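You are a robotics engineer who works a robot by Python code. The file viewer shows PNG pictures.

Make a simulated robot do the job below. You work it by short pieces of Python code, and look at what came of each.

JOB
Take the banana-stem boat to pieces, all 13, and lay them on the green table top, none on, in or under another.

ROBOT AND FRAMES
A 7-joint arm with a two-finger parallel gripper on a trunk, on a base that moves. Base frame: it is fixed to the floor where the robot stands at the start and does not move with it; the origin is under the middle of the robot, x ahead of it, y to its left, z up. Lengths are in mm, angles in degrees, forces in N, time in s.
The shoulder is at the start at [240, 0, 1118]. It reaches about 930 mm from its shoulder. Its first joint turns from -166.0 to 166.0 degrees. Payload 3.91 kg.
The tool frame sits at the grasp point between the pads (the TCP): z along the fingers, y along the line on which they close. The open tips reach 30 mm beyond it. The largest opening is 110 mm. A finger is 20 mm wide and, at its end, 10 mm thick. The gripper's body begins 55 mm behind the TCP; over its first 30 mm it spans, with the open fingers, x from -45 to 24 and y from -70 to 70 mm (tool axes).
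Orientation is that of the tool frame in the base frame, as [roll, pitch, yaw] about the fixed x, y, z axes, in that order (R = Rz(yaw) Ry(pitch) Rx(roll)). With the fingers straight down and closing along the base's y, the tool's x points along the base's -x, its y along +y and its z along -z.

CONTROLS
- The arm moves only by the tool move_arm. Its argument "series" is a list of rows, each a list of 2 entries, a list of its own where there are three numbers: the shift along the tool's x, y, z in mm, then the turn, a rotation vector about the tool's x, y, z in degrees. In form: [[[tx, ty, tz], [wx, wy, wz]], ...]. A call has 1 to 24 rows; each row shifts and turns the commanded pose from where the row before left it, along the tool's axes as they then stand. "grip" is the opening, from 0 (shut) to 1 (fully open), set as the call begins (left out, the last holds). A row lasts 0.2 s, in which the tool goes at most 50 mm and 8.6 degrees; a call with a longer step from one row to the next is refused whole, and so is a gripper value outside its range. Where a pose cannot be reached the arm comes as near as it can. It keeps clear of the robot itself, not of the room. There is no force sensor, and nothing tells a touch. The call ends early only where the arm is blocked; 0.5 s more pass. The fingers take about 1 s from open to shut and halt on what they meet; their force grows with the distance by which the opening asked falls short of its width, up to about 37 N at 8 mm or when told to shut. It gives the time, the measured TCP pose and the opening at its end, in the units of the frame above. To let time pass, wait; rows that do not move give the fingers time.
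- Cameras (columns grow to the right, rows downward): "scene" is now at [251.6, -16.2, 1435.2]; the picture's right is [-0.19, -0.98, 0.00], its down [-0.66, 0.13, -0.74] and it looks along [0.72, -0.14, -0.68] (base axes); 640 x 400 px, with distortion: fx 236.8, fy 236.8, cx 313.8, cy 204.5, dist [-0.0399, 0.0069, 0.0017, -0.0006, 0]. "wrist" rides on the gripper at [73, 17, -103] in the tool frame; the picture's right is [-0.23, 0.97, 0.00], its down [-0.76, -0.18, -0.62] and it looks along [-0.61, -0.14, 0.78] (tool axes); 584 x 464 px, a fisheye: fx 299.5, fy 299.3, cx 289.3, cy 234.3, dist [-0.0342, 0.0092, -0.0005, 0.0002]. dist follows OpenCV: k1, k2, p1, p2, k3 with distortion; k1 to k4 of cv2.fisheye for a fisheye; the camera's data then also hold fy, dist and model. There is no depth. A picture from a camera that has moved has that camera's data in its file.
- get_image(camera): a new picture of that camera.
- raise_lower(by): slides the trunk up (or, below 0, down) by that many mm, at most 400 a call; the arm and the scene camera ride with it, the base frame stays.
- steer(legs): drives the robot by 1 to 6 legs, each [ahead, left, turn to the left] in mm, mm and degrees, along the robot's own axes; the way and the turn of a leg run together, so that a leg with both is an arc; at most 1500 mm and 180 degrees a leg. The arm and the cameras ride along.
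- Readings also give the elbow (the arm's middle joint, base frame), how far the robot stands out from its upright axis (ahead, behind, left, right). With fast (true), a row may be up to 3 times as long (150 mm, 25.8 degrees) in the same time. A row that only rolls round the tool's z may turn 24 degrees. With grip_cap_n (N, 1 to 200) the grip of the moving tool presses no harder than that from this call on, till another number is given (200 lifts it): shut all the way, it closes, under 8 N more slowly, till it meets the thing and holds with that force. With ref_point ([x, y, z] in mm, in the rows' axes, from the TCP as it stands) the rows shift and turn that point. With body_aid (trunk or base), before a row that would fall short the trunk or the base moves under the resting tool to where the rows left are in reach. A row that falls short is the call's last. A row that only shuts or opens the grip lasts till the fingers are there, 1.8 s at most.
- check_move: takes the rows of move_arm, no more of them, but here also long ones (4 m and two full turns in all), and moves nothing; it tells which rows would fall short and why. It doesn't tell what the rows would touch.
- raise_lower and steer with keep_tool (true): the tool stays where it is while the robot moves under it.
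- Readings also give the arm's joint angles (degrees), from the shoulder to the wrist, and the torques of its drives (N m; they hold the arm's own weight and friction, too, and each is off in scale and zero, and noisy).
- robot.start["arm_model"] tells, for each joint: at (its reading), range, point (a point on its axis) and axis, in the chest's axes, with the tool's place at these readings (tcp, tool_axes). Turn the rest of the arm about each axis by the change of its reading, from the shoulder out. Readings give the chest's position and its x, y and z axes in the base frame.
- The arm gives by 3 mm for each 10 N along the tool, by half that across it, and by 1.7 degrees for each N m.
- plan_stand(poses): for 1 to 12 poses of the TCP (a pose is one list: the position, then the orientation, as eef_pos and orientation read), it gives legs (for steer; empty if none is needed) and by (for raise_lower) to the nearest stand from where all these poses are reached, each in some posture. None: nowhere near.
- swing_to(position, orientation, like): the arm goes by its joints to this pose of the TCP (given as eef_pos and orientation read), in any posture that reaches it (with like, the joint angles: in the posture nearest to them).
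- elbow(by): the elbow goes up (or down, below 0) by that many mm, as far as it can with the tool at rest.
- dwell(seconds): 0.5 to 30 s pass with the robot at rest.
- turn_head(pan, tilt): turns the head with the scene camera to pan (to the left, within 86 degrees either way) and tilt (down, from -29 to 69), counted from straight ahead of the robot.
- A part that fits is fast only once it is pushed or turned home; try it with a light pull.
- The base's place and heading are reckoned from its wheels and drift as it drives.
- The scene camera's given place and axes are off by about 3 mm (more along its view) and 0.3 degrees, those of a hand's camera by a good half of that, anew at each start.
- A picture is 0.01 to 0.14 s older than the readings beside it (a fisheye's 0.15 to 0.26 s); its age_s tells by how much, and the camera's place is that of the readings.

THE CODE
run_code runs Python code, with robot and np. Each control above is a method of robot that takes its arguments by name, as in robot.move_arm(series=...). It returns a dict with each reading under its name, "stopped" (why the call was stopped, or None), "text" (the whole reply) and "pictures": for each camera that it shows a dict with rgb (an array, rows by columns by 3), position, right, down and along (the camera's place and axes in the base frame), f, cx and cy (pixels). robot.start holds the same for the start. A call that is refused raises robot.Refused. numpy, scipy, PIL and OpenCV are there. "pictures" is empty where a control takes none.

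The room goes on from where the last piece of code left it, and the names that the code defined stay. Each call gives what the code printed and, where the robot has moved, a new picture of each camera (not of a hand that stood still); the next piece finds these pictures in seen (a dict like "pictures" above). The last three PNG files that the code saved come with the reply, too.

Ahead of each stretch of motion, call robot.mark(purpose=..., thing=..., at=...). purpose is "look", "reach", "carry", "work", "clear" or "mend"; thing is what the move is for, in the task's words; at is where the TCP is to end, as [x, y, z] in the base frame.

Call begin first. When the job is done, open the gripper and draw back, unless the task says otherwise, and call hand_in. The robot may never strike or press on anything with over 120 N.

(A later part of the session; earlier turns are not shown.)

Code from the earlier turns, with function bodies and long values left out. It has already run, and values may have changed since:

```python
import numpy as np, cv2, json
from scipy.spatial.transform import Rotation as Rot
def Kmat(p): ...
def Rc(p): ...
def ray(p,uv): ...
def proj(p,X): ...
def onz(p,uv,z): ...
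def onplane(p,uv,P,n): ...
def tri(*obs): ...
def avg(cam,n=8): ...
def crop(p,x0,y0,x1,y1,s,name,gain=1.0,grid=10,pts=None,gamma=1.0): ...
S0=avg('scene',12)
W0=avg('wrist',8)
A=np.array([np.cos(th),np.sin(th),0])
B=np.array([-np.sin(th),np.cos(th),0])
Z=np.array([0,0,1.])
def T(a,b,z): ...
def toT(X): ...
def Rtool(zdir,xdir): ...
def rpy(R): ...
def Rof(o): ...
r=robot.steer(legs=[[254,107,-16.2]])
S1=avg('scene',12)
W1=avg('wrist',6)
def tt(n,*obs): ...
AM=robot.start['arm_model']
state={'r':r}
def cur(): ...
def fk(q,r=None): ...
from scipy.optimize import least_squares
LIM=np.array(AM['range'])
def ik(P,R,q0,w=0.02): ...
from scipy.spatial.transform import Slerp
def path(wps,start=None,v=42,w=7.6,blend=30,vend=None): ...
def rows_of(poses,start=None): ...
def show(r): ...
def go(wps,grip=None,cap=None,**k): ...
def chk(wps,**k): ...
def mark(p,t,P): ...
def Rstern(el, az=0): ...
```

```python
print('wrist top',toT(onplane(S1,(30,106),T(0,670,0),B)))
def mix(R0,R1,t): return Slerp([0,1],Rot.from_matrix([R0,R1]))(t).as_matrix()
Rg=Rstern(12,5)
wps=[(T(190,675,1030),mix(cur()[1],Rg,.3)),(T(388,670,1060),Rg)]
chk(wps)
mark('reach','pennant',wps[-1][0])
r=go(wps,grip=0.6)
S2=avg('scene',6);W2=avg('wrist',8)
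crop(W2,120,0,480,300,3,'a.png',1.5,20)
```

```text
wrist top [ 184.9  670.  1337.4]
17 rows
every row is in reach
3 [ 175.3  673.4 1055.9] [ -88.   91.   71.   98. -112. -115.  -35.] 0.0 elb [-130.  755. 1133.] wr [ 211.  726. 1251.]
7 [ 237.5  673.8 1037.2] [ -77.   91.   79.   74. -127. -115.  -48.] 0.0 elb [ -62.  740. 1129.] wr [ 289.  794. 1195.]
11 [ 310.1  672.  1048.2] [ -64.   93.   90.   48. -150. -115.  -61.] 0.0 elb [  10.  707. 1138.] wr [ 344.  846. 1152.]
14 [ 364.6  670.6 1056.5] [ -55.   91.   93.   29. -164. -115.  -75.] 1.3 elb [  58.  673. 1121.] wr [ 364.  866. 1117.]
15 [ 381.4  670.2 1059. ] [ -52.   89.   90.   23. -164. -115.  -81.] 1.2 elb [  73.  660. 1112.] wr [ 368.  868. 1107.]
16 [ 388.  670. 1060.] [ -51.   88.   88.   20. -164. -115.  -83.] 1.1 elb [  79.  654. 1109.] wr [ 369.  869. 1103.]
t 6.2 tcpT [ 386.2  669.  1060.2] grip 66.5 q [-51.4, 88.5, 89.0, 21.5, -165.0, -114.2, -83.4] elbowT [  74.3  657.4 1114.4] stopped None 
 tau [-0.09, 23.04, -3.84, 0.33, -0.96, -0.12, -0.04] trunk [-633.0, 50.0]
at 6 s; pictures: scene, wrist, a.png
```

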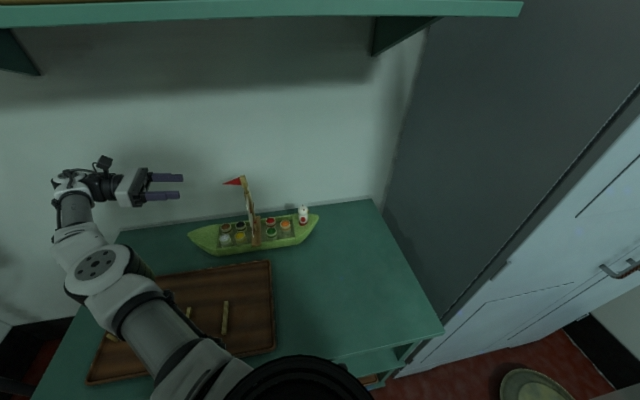

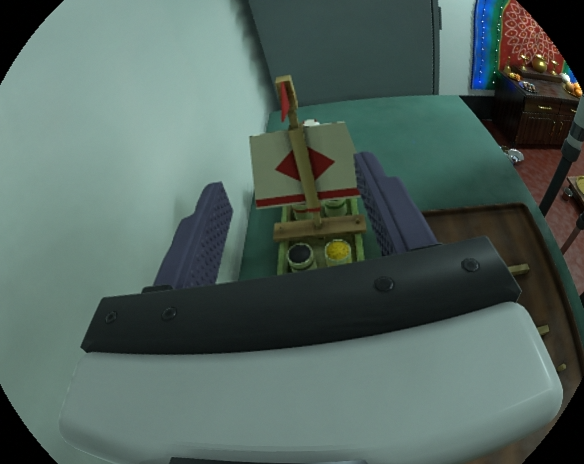

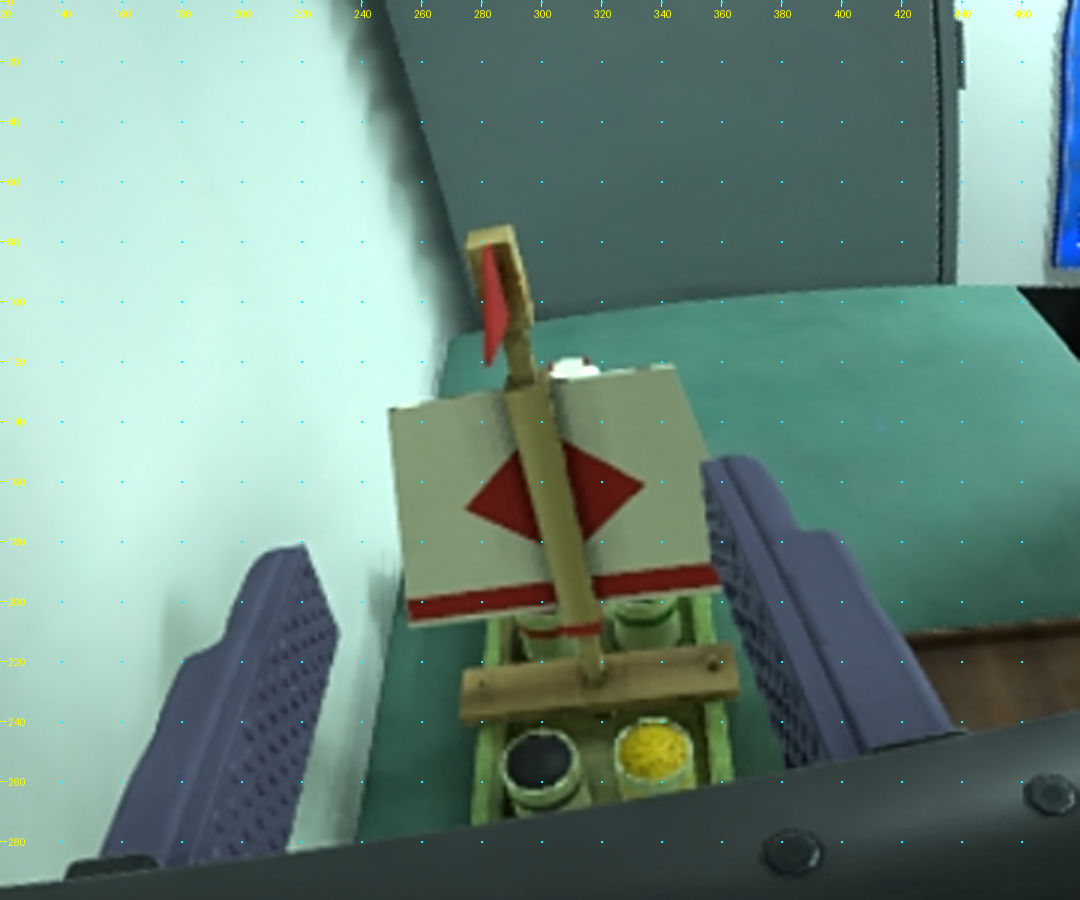

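```python
crop(W2,255,68,325,150,12,'a.png',1.7,10)
crop(W2,265,175,375,280,10,'b.png',1.7,10)
crop(S2,215,168,275,250,12,'c.png',1.7,10)
print(S2['position'],S2['along']*1000,S1['along']*1000,state['r']['chest axes'],state['r']['chest position'])
```

```text
[ 501.3  -14.6 1437.5] [ 655.3 -338.1 -675.5] [ 654.9 -338.  -675.9] [[0.961, -0.2767, 0.0001], [0.2767, 0.961, 0.0], [-0.0001, 0.0001, 1.0]] [397.5, 32.6, 1119.9]
at 6 s; pictures: a.png, b.png, c.png
```

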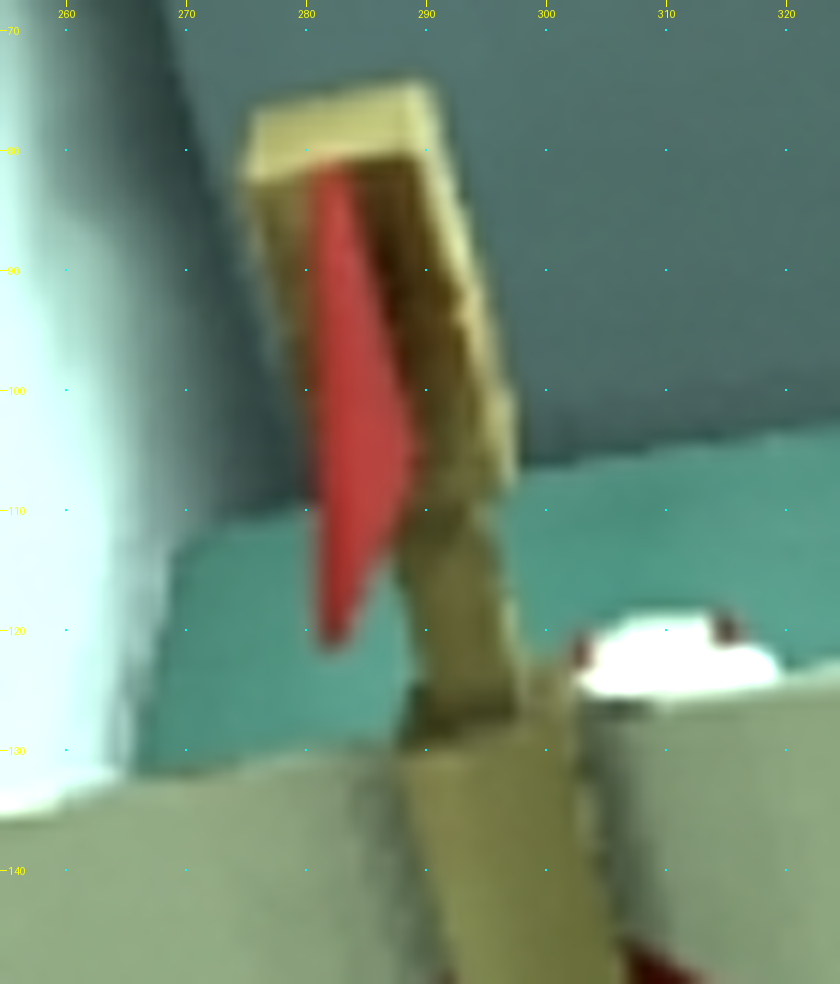

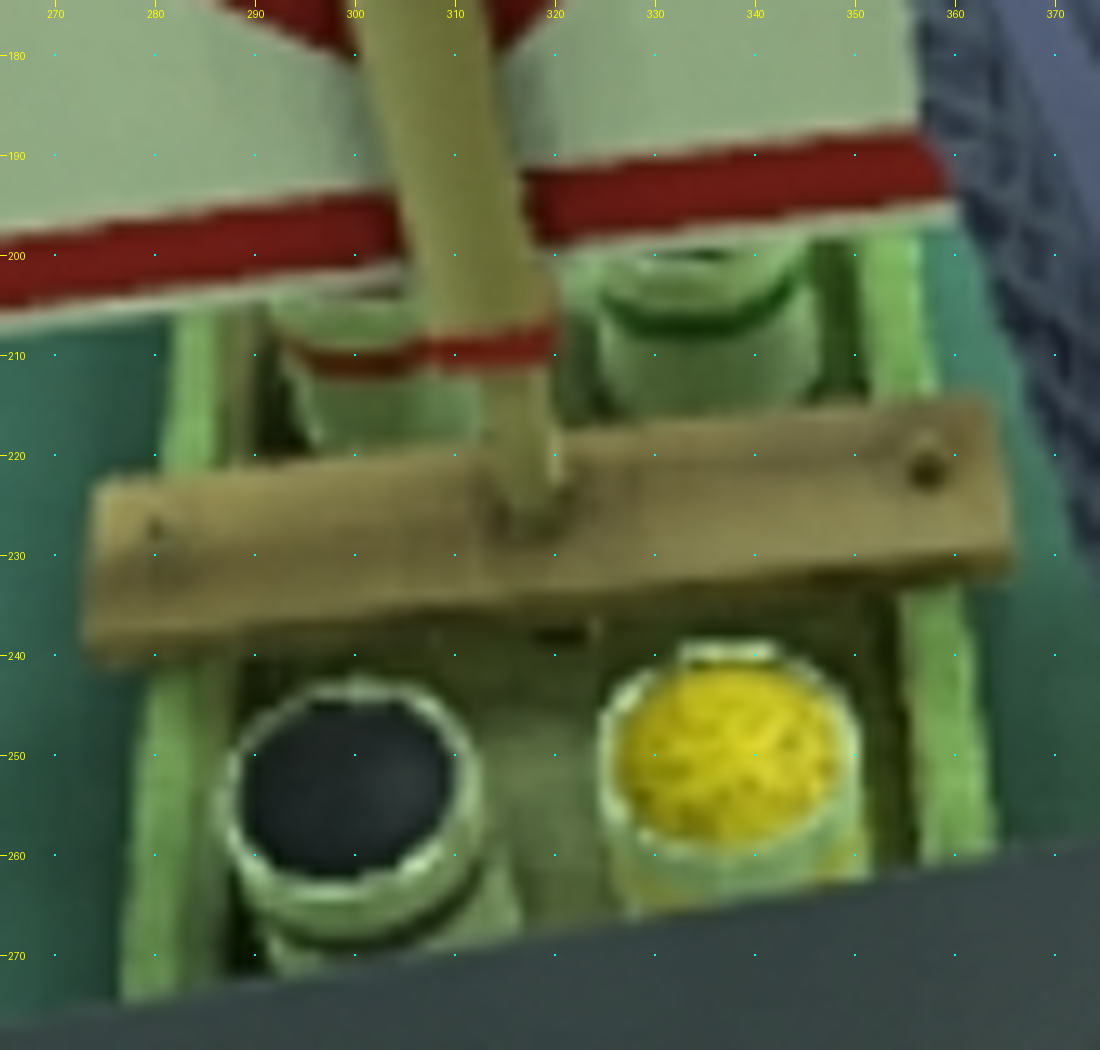

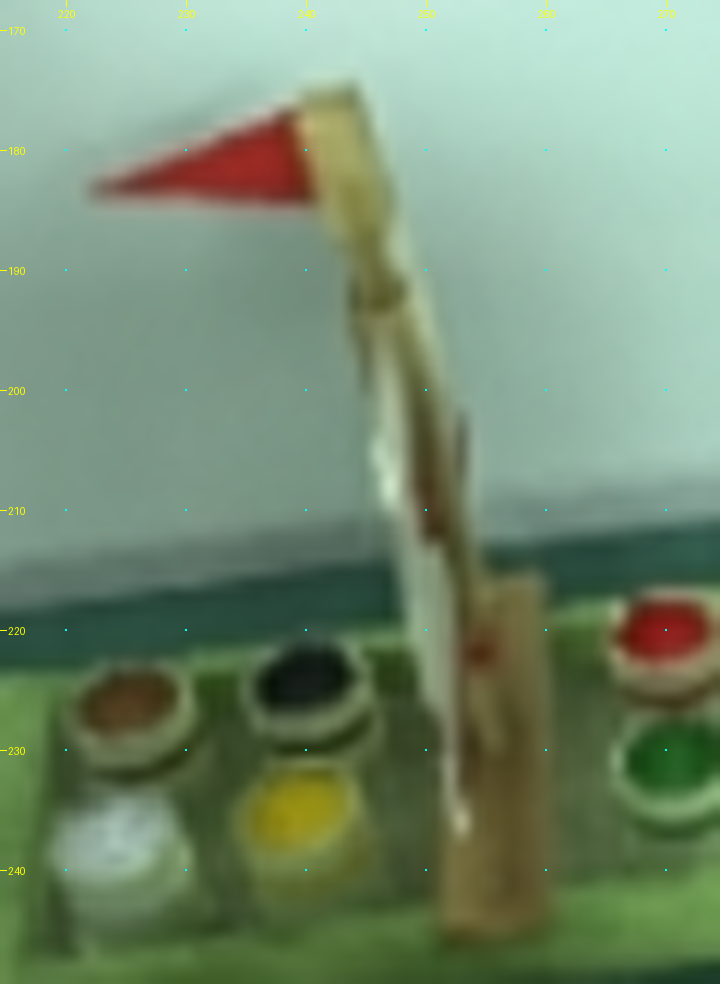

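```python
IM={'S0':S0,'S1':S1,'S2':S2,'W0':W0,'W1':W1,'W2':W2}
OB={
'white':{'S1':(224,237.3),'W1':(268,242.7),'S0':(266.7,180)},
'yellow':{'S1':(239.3,234.7),'W1':(240,247.5),'S0':(278.3,180.5),'W2':(337.3,250),'S2':(239.4,235.2)},
'black':{'S1':(239.8,223.7),'W1':(248.7,267.7),'S0':(280.5,173.7),'W2':(299.2,253.2),'S2':(239.9,224.1)},
'brown':{'S1':(224.8,225.7),'W1':(275,263.5),'S0':(269.3,173)},
'green':{'S1':(270.5,230.3),'S0':(302.3,182),'W1':(188.5,256)},
'red':{'S1':(269.7,219.6),'S0':(303.8,175)},
'orange':{'S1':(284.3,223),'S0':(314.5,179)},
'pinN':{'S1':(255.3,240.3),'W1':(207.5,236),'W2':(357,221.3)},
'pinF':{'W1':(229,278),'W2':(280.5,227.5)},
'thwNL':{'W1':(213.7,228.3),'W2':(365.7,229.5),'S1':(251,244)},
'thwNR':{'W1':(198.7,232.7),'W2':(363.7,214.3),'S1':(260.3,243.3)},
'thwFL':{'W1':(237.5,279.5),'W2':(272.5,238.3)},
'flagtip':{'S1':(221.5,182.6),'S0':(272,134),'S2':(221.7,183.4),'W2':(282,122.5)},
'captop':{'S1':(241.7,175),'S0':(287,130.7),'S2':(241.8,175.5),'W2':(282.5,78.3)},
'sailNlow':{'S1':(253,236.5),'W1':(196.5,246),'S2':(253,237.3),'W2':(360.5,196.3)},
'sailNtop':{'S2':(247,209),'W2':(344,121.5)},
'rest1n':{'S1':(224,333),'W1':(213,71),'S0':(252,238.5),'W0':(227.7,237)},
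'rest2n':{'S1':(183.5,340),'W1':(282,52),'S0':(224,237),'W0':(280.3,240.5)},
'peg':{'S1':(156,349.5),'W1':(324.3,39),'S0':(206.3,238),'W0':(313,237)},
'tabFR':{'S0':(425.3,280.7),'W0':(13,189),'S1':(444,330.5)},
'tabBR':{'S0':(396,177),'S1':(371,198.5),'W2':(269,112)},
'hollowNL':{'S1':(215.8,247.3),'W1':(280.5,221.5)},
'birdtop':{'S1':(302.2,204.2),'S0':(331,165)},
'birdwing':{'S1':(302.5,218.5),'S0':(329.2,177.3)},
}
def corr(p,d,e=None):
    q=dict(p);R=Rc(p);q['position']=np.array(p['position'])+R@d[:3];R=R@Rot.from_rotvec(np.radians(d[3:6])).as_matrix()
    if e is not None: q['position']=q['position']+e[:3];R=Rot.from_rotvec(np.radians(e[3:])).as_matrix()@R
    q['right'],q['down'],q['along']=R.T;return q
CAL={'S':np.zeros(6),'W':np.zeros(6)};PT={};CI={}
def ba(verbose=True):
    names=list(OB);ims=list(IM)
    X0=np.array([tri(*[(IM[i],uv) for i,uv in OB[n].items()])[0] for n in names])
    byim={i:([k for k,n in enumerate(names) if i in OB[n]],np.array([OB[n][i] for n in names if i in OB[n]],float)) for i in ims}
    def un(x): return x[:6],x[6:12],x[12:18],x[18:18+6*len(ims)].reshape(-1,6),x[18+6*len(ims):].reshape(-1,3)
    def cams(x):
        s,w,o,e,X=un(x);return {i:corr(IM[i],s if i[0]=='S' else w,e[k]+(o if i in('S0','W0') else 0)) for k,i in enumerate(ims)}
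    def f(x):
        s,w,o,e,X=un(x);C=cams(x)
        res=[s/[3,3,5,.3,.3,.3],w/[1.7,1.7,2.5,.17,.17,.17],o/[6,6,.5,.05,.05,.4],(e/[.6,.6,.6,.08,.08,.08]).ravel()]
        for i in ims:
            ks,uv=byim[i]
            if ks: res.append(((proj(C[i],X[ks]).reshape(-1,2)-uv)/(.4 if i[0]=='S' else .6)).ravel())
        return np.concatenate(res)
    s=least_squares(f,np.r_[np.zeros(18+6*len(ims)),X0.ravel()],loss='soft_l1',f_scale=2)
    sc,w,o,e,X=un(s.x);CAL['S']=sc;CAL['W']=w;CI.update(cams(s.x))
    print('S',sc[:3],sc[3:]*10,'W',w[:3],w[3:]*10,'odo',o[:3],o[3:]*10)
    for n,x in zip(names,X):
        PT[n]=toT(x)
        if verbose is True or (verbose and n in verbose): print(n,toT(x),' '.join(i+str(proj(CI[i],x)-uv) for i,uv in OB[n].items()))
ba()
c=CI['W2']
for n,uv in [('cap top sternface L',(274.7,82.5)),('R',(289.3,80.2)),('cap bot R',(294.5,110))]: print(n,toT(onplane(c,uv,T(0,PT['captop'][1]+8,0),B)))
for n,uv in [('sleeve top L',(288,130.5)),('R',(301,128)),('bot L',(307,208)),('bot R',(319.5,207)),('collar',(313,211.5))]: print(n,toT(onplane(c,uv,T(0,PT['captop'][1]+8,0),B)))
for n,uv in [('sail FT',(249,136)),('NT',(344,121.5)),('FB',(256,208.5)),('NB',(360.5,196.3)),('mast L',(289.3,120)),('mast R',(297,119)),('mastfoot',(317.3,224.5))]: print(n,toT(onplane(c,uv,T(0,PT['captop'][1],0),B)))
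```

```text
S [-1.8  0.9 -5.7] [ 0.6  1.8 -0. ] W [-0.9  1.3  0.6] [-3.2  1.7 -1.5] odo [-6.8 -0.3 -0. ] [-0. -0. -0.]
white [382.  578.1 832.5] S1[-0.  -0.4] W1[ 0.  -0.5] S0[ 0.1 -0.1]
yellow [381.  527.9 834. ] S1[ 0. -0.] W1[ 0.  -0.5] S0[-0.1 -0.1] W2[-0.4 -0.3] S2[-0.2  0.2]
black [431.3 527.8 834.6] S1[ 0. -0.] W1[-0.  -0.4] S0[ 0.  -0.2] W2[-0.3 -0.2] S2[-0.2  0.2]
brown [430.7 578.2 835.4] S1[ 0.1 -0.1] W1[ 0.  -0.2] S0[-0.1 -0.2]
green [381.8 424.6 833.2] S1[ 0. -0.] S0[ 0.1 -0.2] W1[ 0.1 -0.3]
red [436.5 424.9 829.4] S1[-0.  0.] S0[ 0. -0.]
orange [408.3 375.3 831.4] S1[-0.  0.] S0[ 0. -0.]
pinN [350.2 477.  827.4] S1[-0.   0.6] W1[0.3 0.1] W2[-0.2 -0.4]
pinF [461.1 475.  827.2] W1[-0.6  0.8] W2[0.3 0.6]
thwNL [339.4 491.7 824.4] W1[-0.1  0.5] W2[-0.2 -0.1] S1[-0.2  0.7]
thwNR [339.4 462.5 824.6] W1[-0.1 -0.9] W2[-0.6 -0.5] S1[-0.4  0. ]
thwFL [474.2 488.1 820.9] W1[-0.4  0.5] W2[0.2 0.4]
flagtip [ 405.9  537.4 1033. ] S1[0.1 0.2] S0[-0.  0.] S2[-0.2  0.2] W2[-0.2 -0.2]
captop [ 405.3  477.8 1050.5] S1[0.  0.4] S0[ 0.2 -0.4] S2[-0.2  0.8] W2[-0.4 -0.4]
sailNlow [334.4 474.8 871.1] S1[ 0.7 -0.7] W1[1.1 0.1] S2[ 0.6 -0.8] W2[6.2 0.6]
sailNtop [352.4 473.2 986.7] S2[ 0.2 -3.8] W2[0.6 0.5]
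rest1n [ 92.7 567.9 788.6] S1[-0.4 -0.2] W1[-0.2  0.2] S0[0.  0.9] W0[-0.2  0.2]
rest2n [ 92.4 668.6 790.3] S1[-0.8  0.1] W1[-0.4  0.8] S0[0.2 0.1] W0[-0.1 -0.3]
peg [ 82.6 730.5 788.9] S1[ 0.2 -0.3] W1[ 0.1 -0.6] S0[0.1 0.3] W0[0.4 0.3]
tabFR [ -7.7  -6.4 770.3] S0[-0.4  0.3] W0[0.1 0.2] S1[ 0.4 -0.2]
tabBR [538.9  -6.3 773.9] S0[-0.   0.1] S1[ 0.1 -0.5] W2[0.4 0.4]
hollowNL [355.7 606.  816.6] S1[-0.   0.2] W1[-0.   0.2]
birdtop [418.2 308.2 900.1] S1[ 0. -0.] S0[-0.  0.]
birdwing [397.  312.2 853. ] S1[-0.1  0. ] S0[ 0.1 -0. ]
cap top sternface L [ 412.   485.8 1050.2]
R [ 398.1  485.8 1049.7]
cap bot R [ 400.2  485.8 1016.4]
sleeve top L [412.  485.8 993.5]
R [398.2 485.8 994.1]
bot L [413.8 485.8 874.1]
bot R [397.5 485.8 873.3]
collar [407.2 485.8 866.2]
sail FT [456.8 477.8 990.8]
NT [353.1 477.8 990.2]
FB [483.4 477.8 877.1]
NB [342.8 477.8 876.4]
mast L [ 409.2  477.8 1001.5]
mast R [ 401.1  477.8 1001.2]
mastfoot [406.8 477.8 829.8]
at 6 s; pictures: none, as the robot has not moved
```

```python
crop(W2,150,140,440,295,4,'a.png',1.7,10)
P,R=cur();c=CI['W2']
def totool(X): return R.T@(X-P)
g=state['r']['grip_width']
for n,uv,y in [('L tip +x',(220.5,181),-g/2),('L tip -x',(232.5,210),-g/2),('R tip +x',(353,153.5),g/2),('R tip -x',(355.5,183),g/2)]:
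    print(n,totool(onplane(c,uv,P+R[:,1]*y,R[:,1])))
R0=Rstern(0)
chk([(T(405.3,570,1036),R0),(T(405.3,501.5,1034),R0),(T(405.3,501.5,1085),R0)])
```

```text
L tip +x [ 12.5 -33.2  23.4]
L tip -x [ -5.8 -33.2  24. ]
R tip +x [ 7.4 33.3 34.4]
R tip -x [-13.5  33.3  40.1]
7 rows
every row is in reach
3 [ 405.3  541.9 1035.2] [ -55.   78.   80.   49. -164.  -97.  -89.] 0.0 elb [  53.  668. 1049.] wr [ 405.  747. 1035.]
6 [ 405.3  501.5 1085. ] [ -57.   79.   77.   60. -164.  -89.  -95.] 0.0 elb [  46.  676. 1060.] wr [ 405.  707. 1085.]
at 6 s; pictures: scene, wrist, a.png
```

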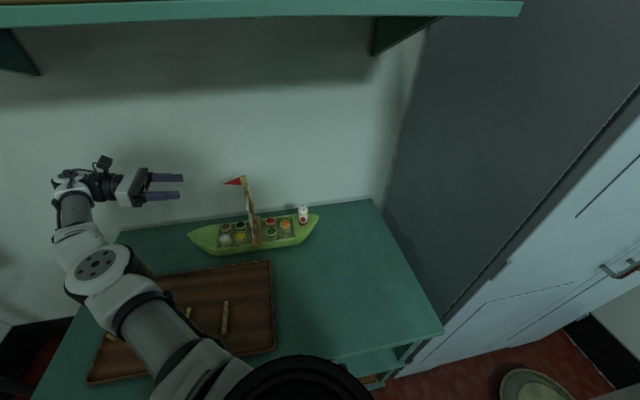

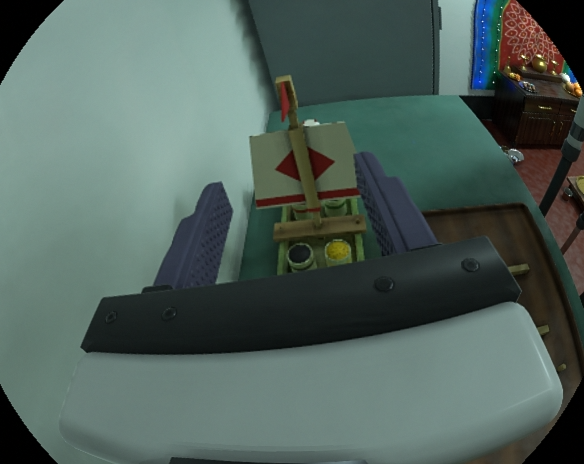

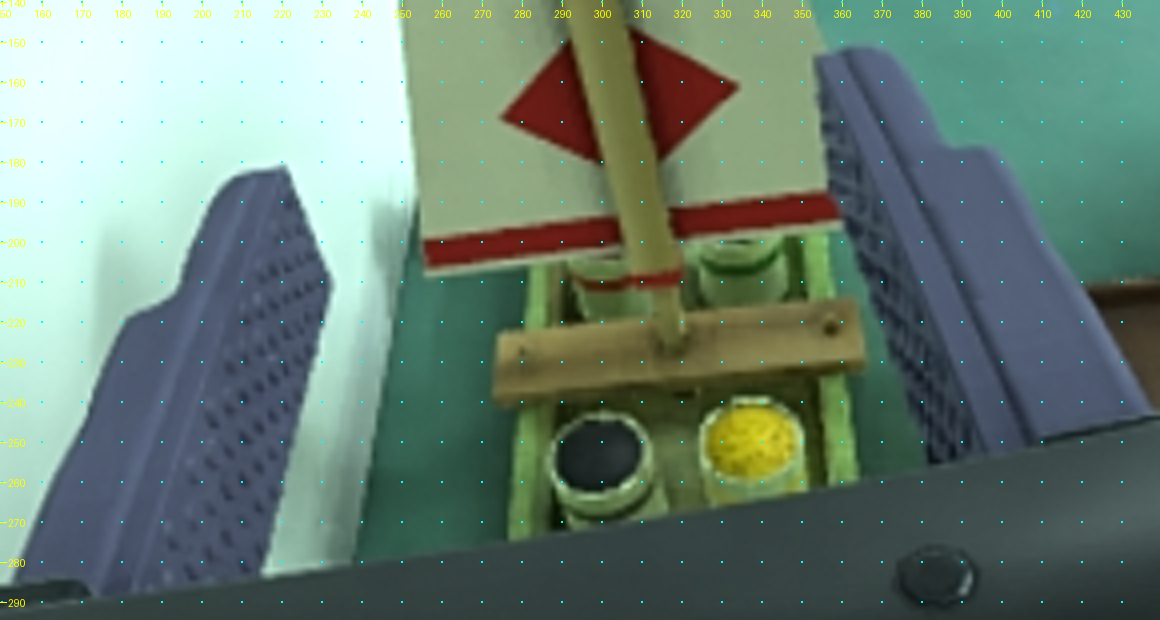

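```python
mark('reach','pennant',T(405.3,501.5,1034))
r=go([(T(405.3,590,1037),R0),(T(405.3,535,1034),R0)],grip=0.38)
W3=avg('wrist',6)
c=corr(W3,CAL['W'])
pts=[T(405.3+i*7.2,477.5+j*7.2,z) for i in(-1,1) for j in (-1,1) for z in (1050,1016,994)]
crop(W3,200,90,400,290,5,'a.png',1.7,10,pts=proj(c,pts))
```

```text
t 7.7 tcpT [ 407.7  531.7 1034.1] grip 41.5 q [-52.4, 70.0, 62.2, 50.8, -148.1, -99.5, -97.0] elbowT [  58.9  648.8 1011. ] stopped None 
 tau [-1.11, 20.12, -5.63, 4.6, -1.07, 0.23, -0.14] trunk [-633.0, 50.0]
at 8 s; pictures: scene, wrist, a.png
```

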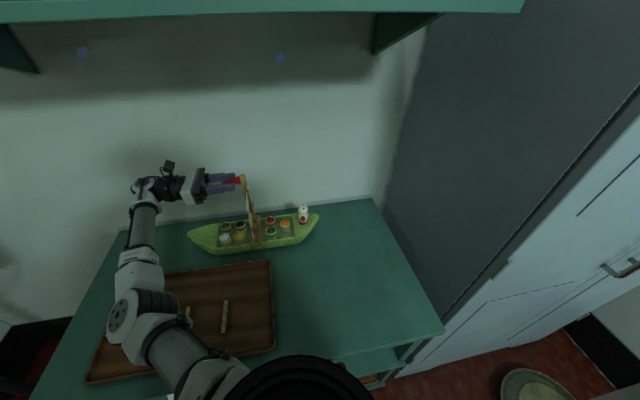

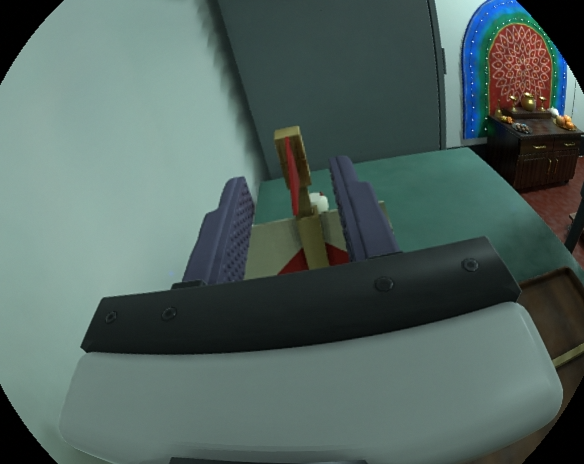

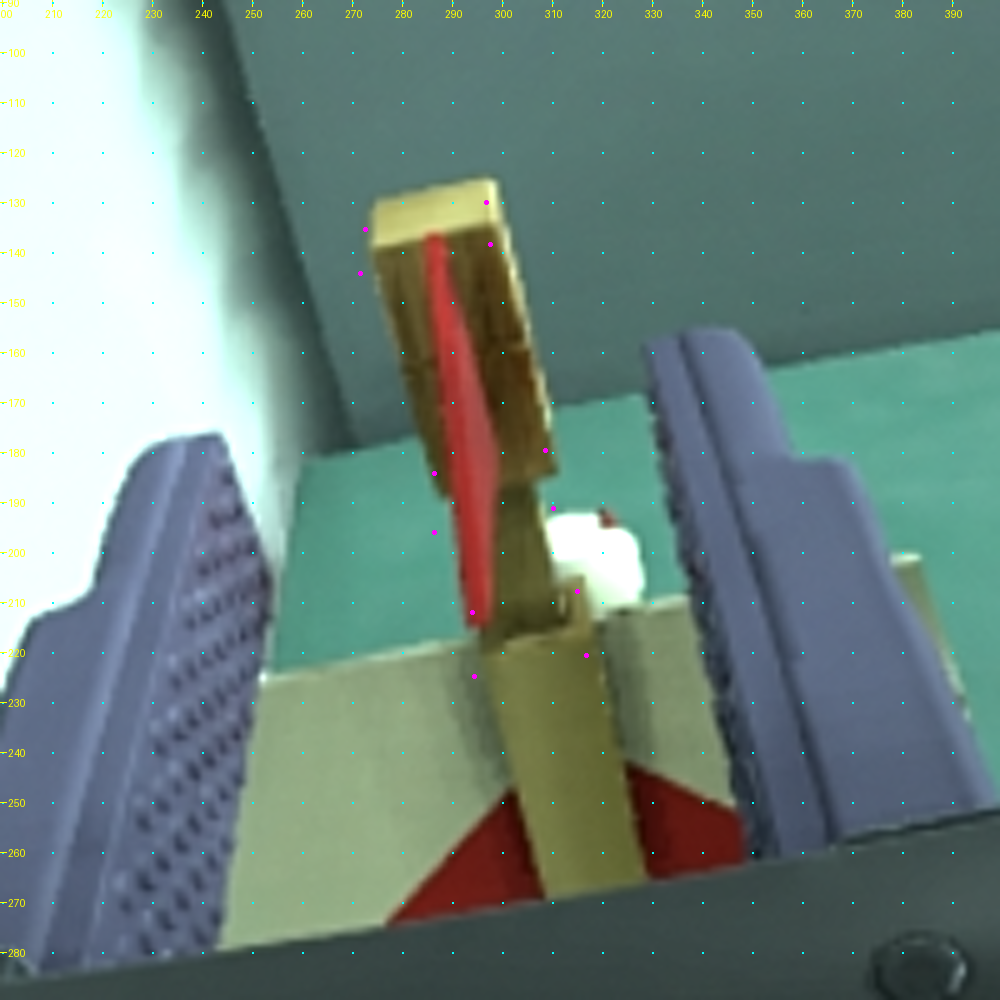

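```python
IM['W3']=W3
OB['sailNlow'].pop('W2');OB['sailNtop'].pop('S2')
OB['sailNtop']['W3']=(383,200.5)
OB['captop']['W3']=(286.3,131.8);OB['flagtip']['W3']=(295,215.5)
OB['capFL']={'W2':(274.7,82.5),'W3':(273.5,139)}
OB['capNL']={'W2':(289.3,80.2),'W3':(298,134)}
OB['capNR']={'W2':(290.3,74),'W3':(298.3,125)}
OB['slvF']={'W2':(288,130.5),'W3':(295.5,220)}
OB['eyeN']={'W2':(315,120),'W3':(321,193)}
ba()
P,R=cur();print(rpy(R),rpy(R0),np.degrees(Rot.from_matrix(R0.T@R).as_rotvec()))
c=CI['W3'];g=state['r']['grip_width']
for n,uv in [('L tip +x',(243.3,176)),('L tip -x',(254,205)),('R tip +x',(328.3,159))]:
    print(n,totool(onplane(c,uv,P+R[:,2]*30,R[:,2])))
print('cap in tool',totool(T(*PT['captop'])))
```

```text
S [-2.9  1.2 -9.6] [1.1 2.  0.1] W [-1.  2. -3.] [-2.3  1.9 -1.5] odo [-5.9  0.2 -0. ] [-0.  -0.  -0.2]
white [379.3 579.  836.2] S1[-0.  -0.3] W1[-0.  -0.4] S0[ 0. -0.]
yellow [379.3 528.9 836.7] S1[ 0.1 -0. ] W1[ 0.3 -0.3] S0[-0. -0.] W2[-0.1 -0.3] S2[ 0. -0.]
black [429.7 528.8 837.3] S1[ 0.1 -0.1] W1[ 0.2 -0.2] S0[ 0.  -0.2] W2[-0.  -0.1] S2[0.  0.1]
brown [428.  579.1 839. ] S1[ 0.1 -0. ] W1[ 0.  -0.1] S0[-0.1 -0.1]
green [379.3 425.6 836.6] S1[0. 0.] S0[ 0.1 -0.2] W1[ 0.1 -0.2]
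red [433.9 425.9 833. ] S1[-0.  0.] S0[ 0. -0.]
orange [405.8 376.4 835. ] S1[ 0. -0.] S0[-0.  0.]
pinN [348.6 477.7 830. ] S1[0.1 0.5] W1[0.5 0.3] W2[-0.1 -0.4]
pinF [460.2 475.  829. ] W1[-0.7  0.9] W2[0.3 0.7]
thwNL [337.7 492.4 827.1] W1[0.  0.7] W2[-0. -0.] S1[-0.   0.7]
thwNR [337.7 463.2 827.3] W1[ 0.  -0.7] W2[-0.4 -0.4] S1[-0.2 -0. ]
thwFL [473.3 488.  822.6] W1[-0.4  0.6] W2[0.2 0.5]
flagtip [ 404.3  538.4 1036.4] S1[ 0.1 -0.1] S0[ 0.  -0.1] S2[ 0.  -0.2] W2[ 0.3 -0.9] W3[-0.1  0.5]
captop [ 404.   479.2 1053.2] S1[-0.   0.3] S0[ 0.1 -0.3] S2[-0.1  0.6] W2[-0.2  0.1] W3[-0.1 -0.2]
sailNlow [326.4 477.3 878.8] S1[-0.  -0.2] W1[-0.  -0.8] S2[ 0.  -0.5]
sailNtop [351.5 473.6 990.5] W2[ 0.1 -0.2] W3[-0.   0.1]
rest1n [ 90.4 568.7 792.2] S1[-0.3 -0.2] W1[-0.1  0.1] S0[0.  0.9] W0[-0.2  0.2]
rest2n [ 90.  669.2 793.9] S1[-0.8  0.1] W1[-0.4  0.8] S0[0.2 0.2] W0[-0.1 -0.3]
peg [ 80.3 731.1 792.5] S1[ 0.2 -0.3] W1[ 0.1 -0.6] S0[0.2 0.3] W0[0.4 0.4]
tabFR [-10.   -4.8 773.6] S0[-0.4  0.2] W0[0.1 0.1] S1[ 0.4 -0.2]
tabBR [536.8  -5.3 777.7] S0[ 0. -0.] S1[ 0.1 -0.6] W2[0.6 0.6]
hollowNL [353.  606.8 820.3] S1[-0.   0.2] W1[-0.   0.2]
birdtop [415.7 309.3 903.5] S1[ 0. -0.] S0[-0.  0.]
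birdwing [394.5 313.3 856.4] S1[-0.1  0. ] S0[ 0.1 -0. ]
capFL [ 411.5  483.5 1052. ] W2[0. 0.] W3[-0. -0.]
capNL [ 397.9  479.6 1050.3] W2[-0.1 -0.2] W3[0.1 0.1]
capNR [ 397.1  465.3 1051.2] W2[0.1 0.2] W3[-0.1 -0.1]
slvF [412.5 478.5 991.6] W2[-0.1  0.1] W3[ 0. -0.]
eyeN [393.8 303.8 901.7] W2[ 0. -0.] W3[-0.  0.]
solution.py:74: UserWarning: Gimbal lock detected. Setting third angle to zero since it is not possible to uniquely determine all angles.
[-76.3 -89.7 149.4] [ 73.6 -90.    0. ] [-0.5  0.1  0.3]
L tip +x [  8.  -22.3  30. ]
L tip -x [-10.8 -22.1  30. ]
R tip +x [ 7.8 22.4 30. ]
cap in tool [19.1  3.1 52.6]
at 8 s; pictures: none, as the robot has not moved
```

```python
def grip(g,cap=None,n=1):
    kw={'grip_cap_n':float(cap)} if cap else {}
    r=robot.move_arm(series=[[[0,0,0],[0,0,0]]]*n,grip=float(g),**kw);state['r']=r;show(r);return r
import warnings;warnings.filterwarnings('ignore')
r=go([(T(404.4,500.5,1035),R0,25)],grip=0.27)
r=grip(0,25)
W4=avg('wrist',3);crop(W4,200,120,400,290,5,'a.png',1.7,10)
mark('work','pennant',T(404.4,500.5,1085))
P,R=cur()
r=go([(P+Z*18,R,10)])
W5=avg('wrist',3);S5=avg('scene',4);crop(W5,200,120,400,290,5,'b.png',1.7,10);crop(S5,180,155,325,262,8,'c.png',1.6,10)
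```

```text
t 8.6 tcpT [ 403.   502.  1034.9] grip 29.7 q [-53.5, 66.7, 60.6, 58.9, -145.2, -94.4, -100.9] elbowT [ 49.3 653.1 989.8] stopped None 
 tau [-0.44, 20.65, -6.99, 4.24, -1.08, 0.1, -0.12] trunk [-633.0, 50.0]
t 10.7 tcpT [ 402.9  502.1 1035. ] grip 14.5 q [-53.5, 66.8, 60.6, 58.9, -145.2, -94.4, -100.9] elbowT [ 49.3 653.1 989.8] stopped None 
 tau [-0.35, 20.12, -6.85, 4.41, -1.07, 0.19, -0.04] trunk [-633.0, 50.0]
t 11.8 tcpT [ 402.7  504.2 1053.9] grip 14.5 q [-53.6, 67.8, 59.6, 59.7, -145.6, -94.1, -102.7] elbowT [ 49.7 653.1 995.6] stopped None 
 tau [-0.09, 20.79, -6.63, 4.34, -1.15, 0.19, -0.15] trunk [-633.0, 50.0]
at 12 s; pictures: scene, wrist, a.png, b.png, c.png
```

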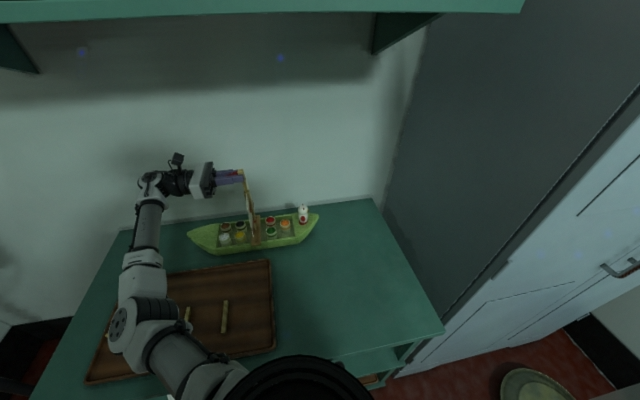

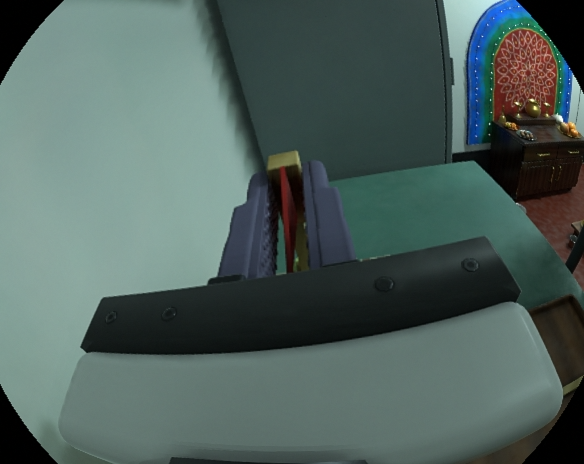

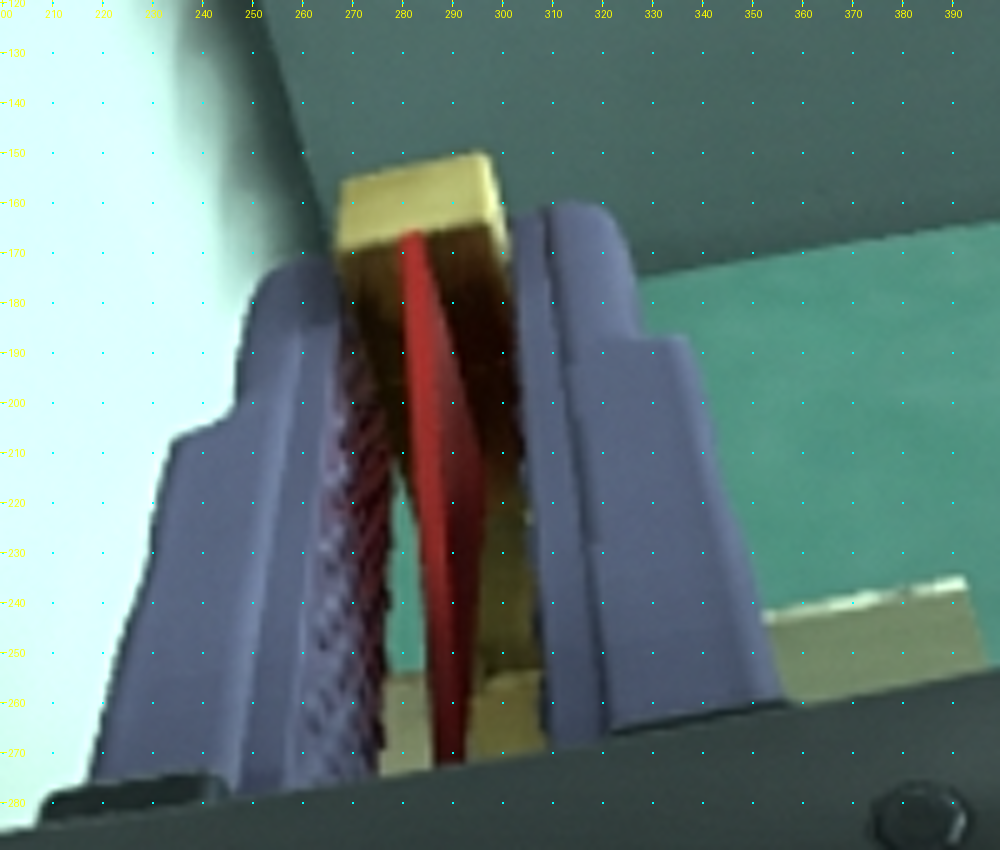

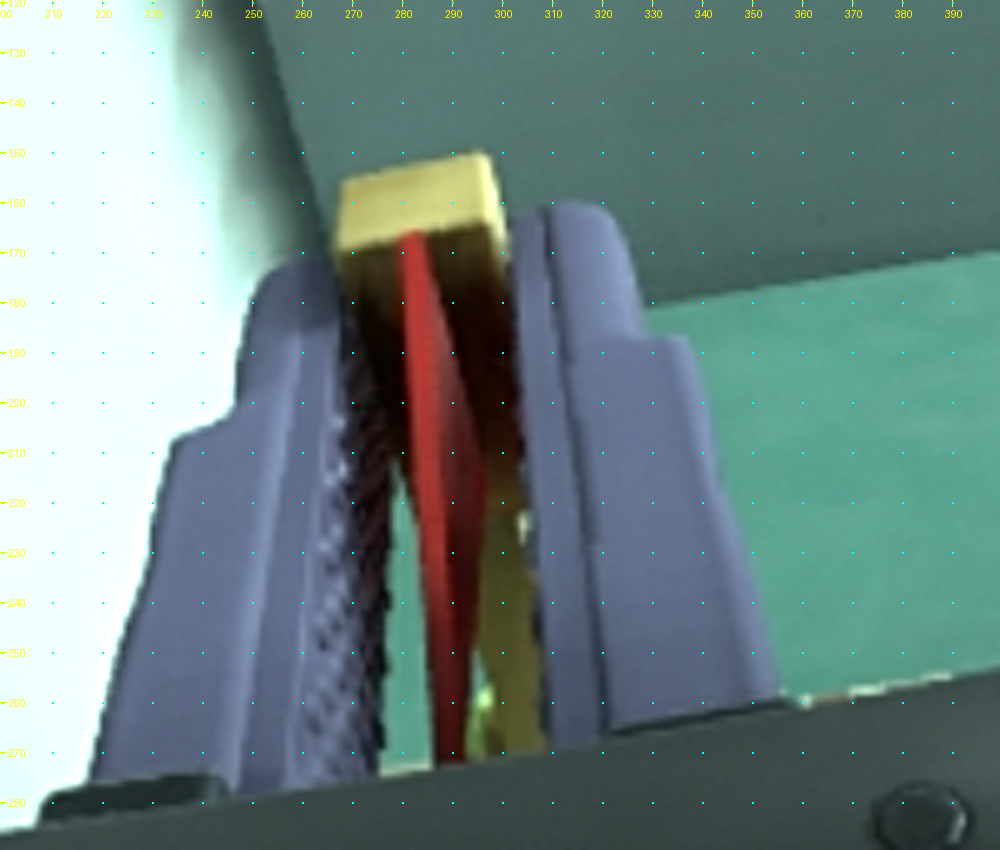

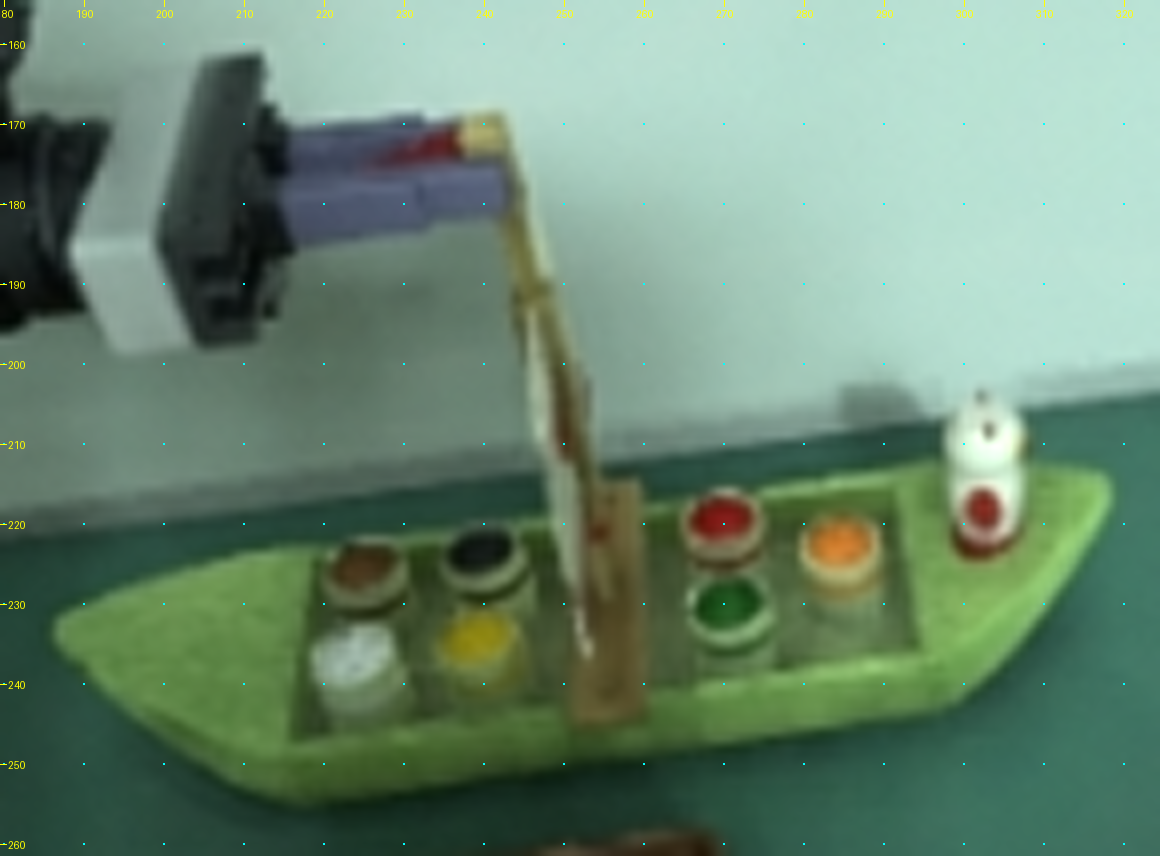

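```python
def avg(cam,n=6):
    rs=[robot.get_image(camera=cam) for i in range(n)]
    ps=[x['pictures'][cam] for x in rs]
    if 'eef_pos' in rs[-1]: state['r']={**state['r'],**{k:v for k,v in rs[-1].items() if k!='pictures'}}
    p=dict(ps[-1]); p['rgb']=np.mean([q['rgb'].astype(float) for q in ps],0); return p
W5=avg('wrist',2);show(state['r'])
for uv in [(383,208),(405,115),(428,28)]: print('cabinet/wall',toT(onplane(CI['S1'],uv,T(552,0,0),A)))
# obstacles as boxes in the table frame
OBS={'table':((-10,540),(-5,990),(700,775)),'wall':((550,900),(-500,1500),(0,2000)),'cab':((20,600),(-600,-35),(0,2000)),
 'shelf':((170,560),(0,1000),(1400,1450)),'tray':((35,312),(438,885),(775,795)),'hull':((345,467),(255,700),(775,845)),
 'mast':((397,413),(469,485),(820,1052)),'sail':((326,484),(470,484),(873,995)),'bird':((385,430),(290,335),(820,905))}
def bdist(X,b):
    lo=np.array([x[0] for x in b]);hi=np.array([x[1] for x in b])
    return np.linalg.norm(np.maximum(np.maximum(lo-X,X-hi),0),axis=1)
HB=np.array([[x,y,z] for x in(-45,-10,26) for y in np.linspace(-80,80,9) for z in(-55,-90,-130)])
def clear(wps,held=None,q=None,skip=(),start=None,**k):
    poses=path(wps,start=start,**k);q=q if q is not None else state['r']['joint angles'];res={}
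    for i,(P,R) in enumerate(poses):
        q,e=ik(P,R,q);pts=fk(q)[2]
        parts={'hand':(P+HB@R.T,0),'cam':((P+R@[73,17,-103])[None],30),'wrist':(P+np.outer([-150,-205],R[:,2]),65),'fore':(np.linspace(pts[3],pts[5],6),70),'upper':(np.linspace(pts[1],pts[3],4),80)}
        if held is not None: parts['held']=(P+np.array(held)@R.T,0)
        for pn,(X,rad) in parts.items():
            for on,b in OBS.items():
                if (pn,on) in skip: continue
                d=bdist(toT(X),b).min()-rad
                if d<res.get((pn,on),(45,))[0]: res[(pn,on)]=(round(d),i)
        if e>1: print('short',i,round(e,1))
    print(len(poses),'rows; q end',q.round(),'near:',res);return q
P,R=cur()
Rp=Rstern(90,-20)
wps=[(P+Z*34,R,16),(T(250,460,1095),mix(R,Rp,.2)),(T(230,260,980),mix(R,Rp,.65)),(T(295,130,850),Rp),(T(295,130,815),Rp,20)]
clear(wps);chk(wps)
```

```text
t 11.8 tcpT [ 402.7  504.2 1053.9] grip 14.5 q [-53.6, 67.8, 59.6, 59.7, -145.6, -94.1, -102.7] elbowT [ 49.7 653.1 995.6] stopped None 
 tau [-0.09, 20.79, -6.63, 4.34, -1.15, 0.19, -0.15] trunk [-633.0, 50.0]
cabinet/wall [552.  -85.4 690.1]
cabinet/wall [ 552.   -74.6 1129. ]
cabinet/wall [ 552.   -78.1 1375.4]
20 rows; q end [ -16.   87.  101.   92.  -87.  -79. -147.] near: {}
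20 rows
every row is in reach
3 [ 361.6  492.3 1089.8] [ -60.   69.   60.   74. -144.  -90. -110.] 0.0 elb [  19.  680. 1001.] wr [ 364.  697. 1107.]
7 [ 246.1  421.  1072.6] [ -73.   70.   67.  107. -133.  -84. -121.] 0.0 elb [ -49.  717. 1005.] wr [ 258.  605. 1162.]
11 [232.3 281.7 992.4] [ -58.   82.   79.  119. -110.  -75. -136.] 0.0 elb [  39.  685. 1073.] wr [ 246.  401. 1158.]
15 [275.5 169.  889. ] [ -29.   90.   94.  104.  -93.  -78. -147.] 0.0 elb [ 156.  541. 1113.] wr [ 281.  202. 1091.]
19 [295. 130. 815.] [ -16.   87.  101.   92.  -87.  -79. -147.] 0.0 elb [ 179.  465. 1092.] wr [ 295.  130. 1020.]
at 12 s; pictures: scene, wrist
```

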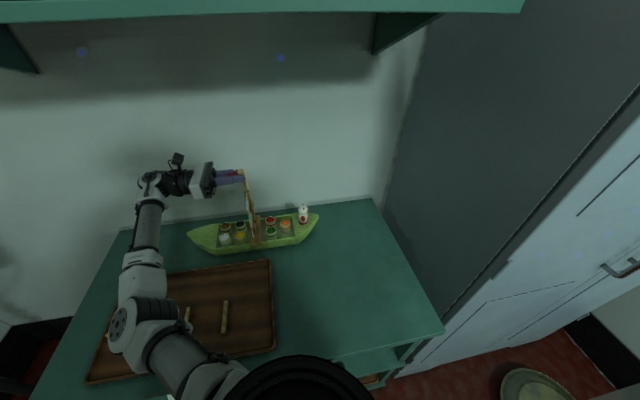

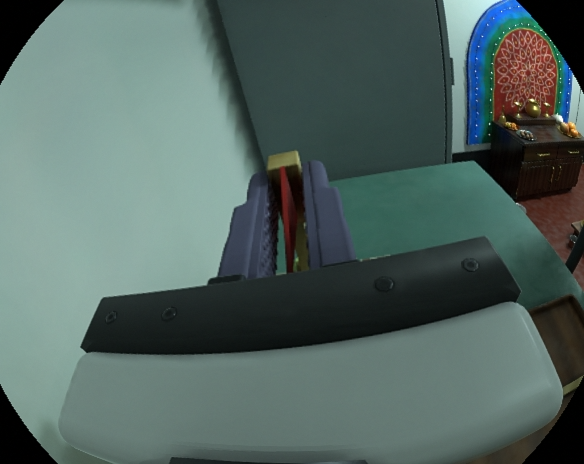

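```python
OBS['cab']=((20,600),(-600,-65),(0,2000))
wps[0]=(P+Z*36-B*1.5,R,16);wps[-1]=(T(295,130,816),Rp,20)
mark('carry','pennant',T(295,130,807))
r=go(wps)
W6=avg('wrist',6);S6=avg('scene',6)
crop(W6,200,110,400,290,5,'a.png',1.7,10)
crop(S6,290,200,400,300,9,'b.png',1.7,10)
```

```text
t 16.4 tcpT [297.  128.6 814.4] grip 14.5 q [-16.2, 84.7, 98.8, 92.0, -84.1, -81.4, -146.4] elbowT [ 177.4  465.  1077.8] stopped None 
 tau [-0.75, 17.97, -8.79, 0.74, 0.01, -0.09, -0.06] trunk [-633.0, 50.0]
at 16 s; pictures: scene, wrist, a.png, b.png
```

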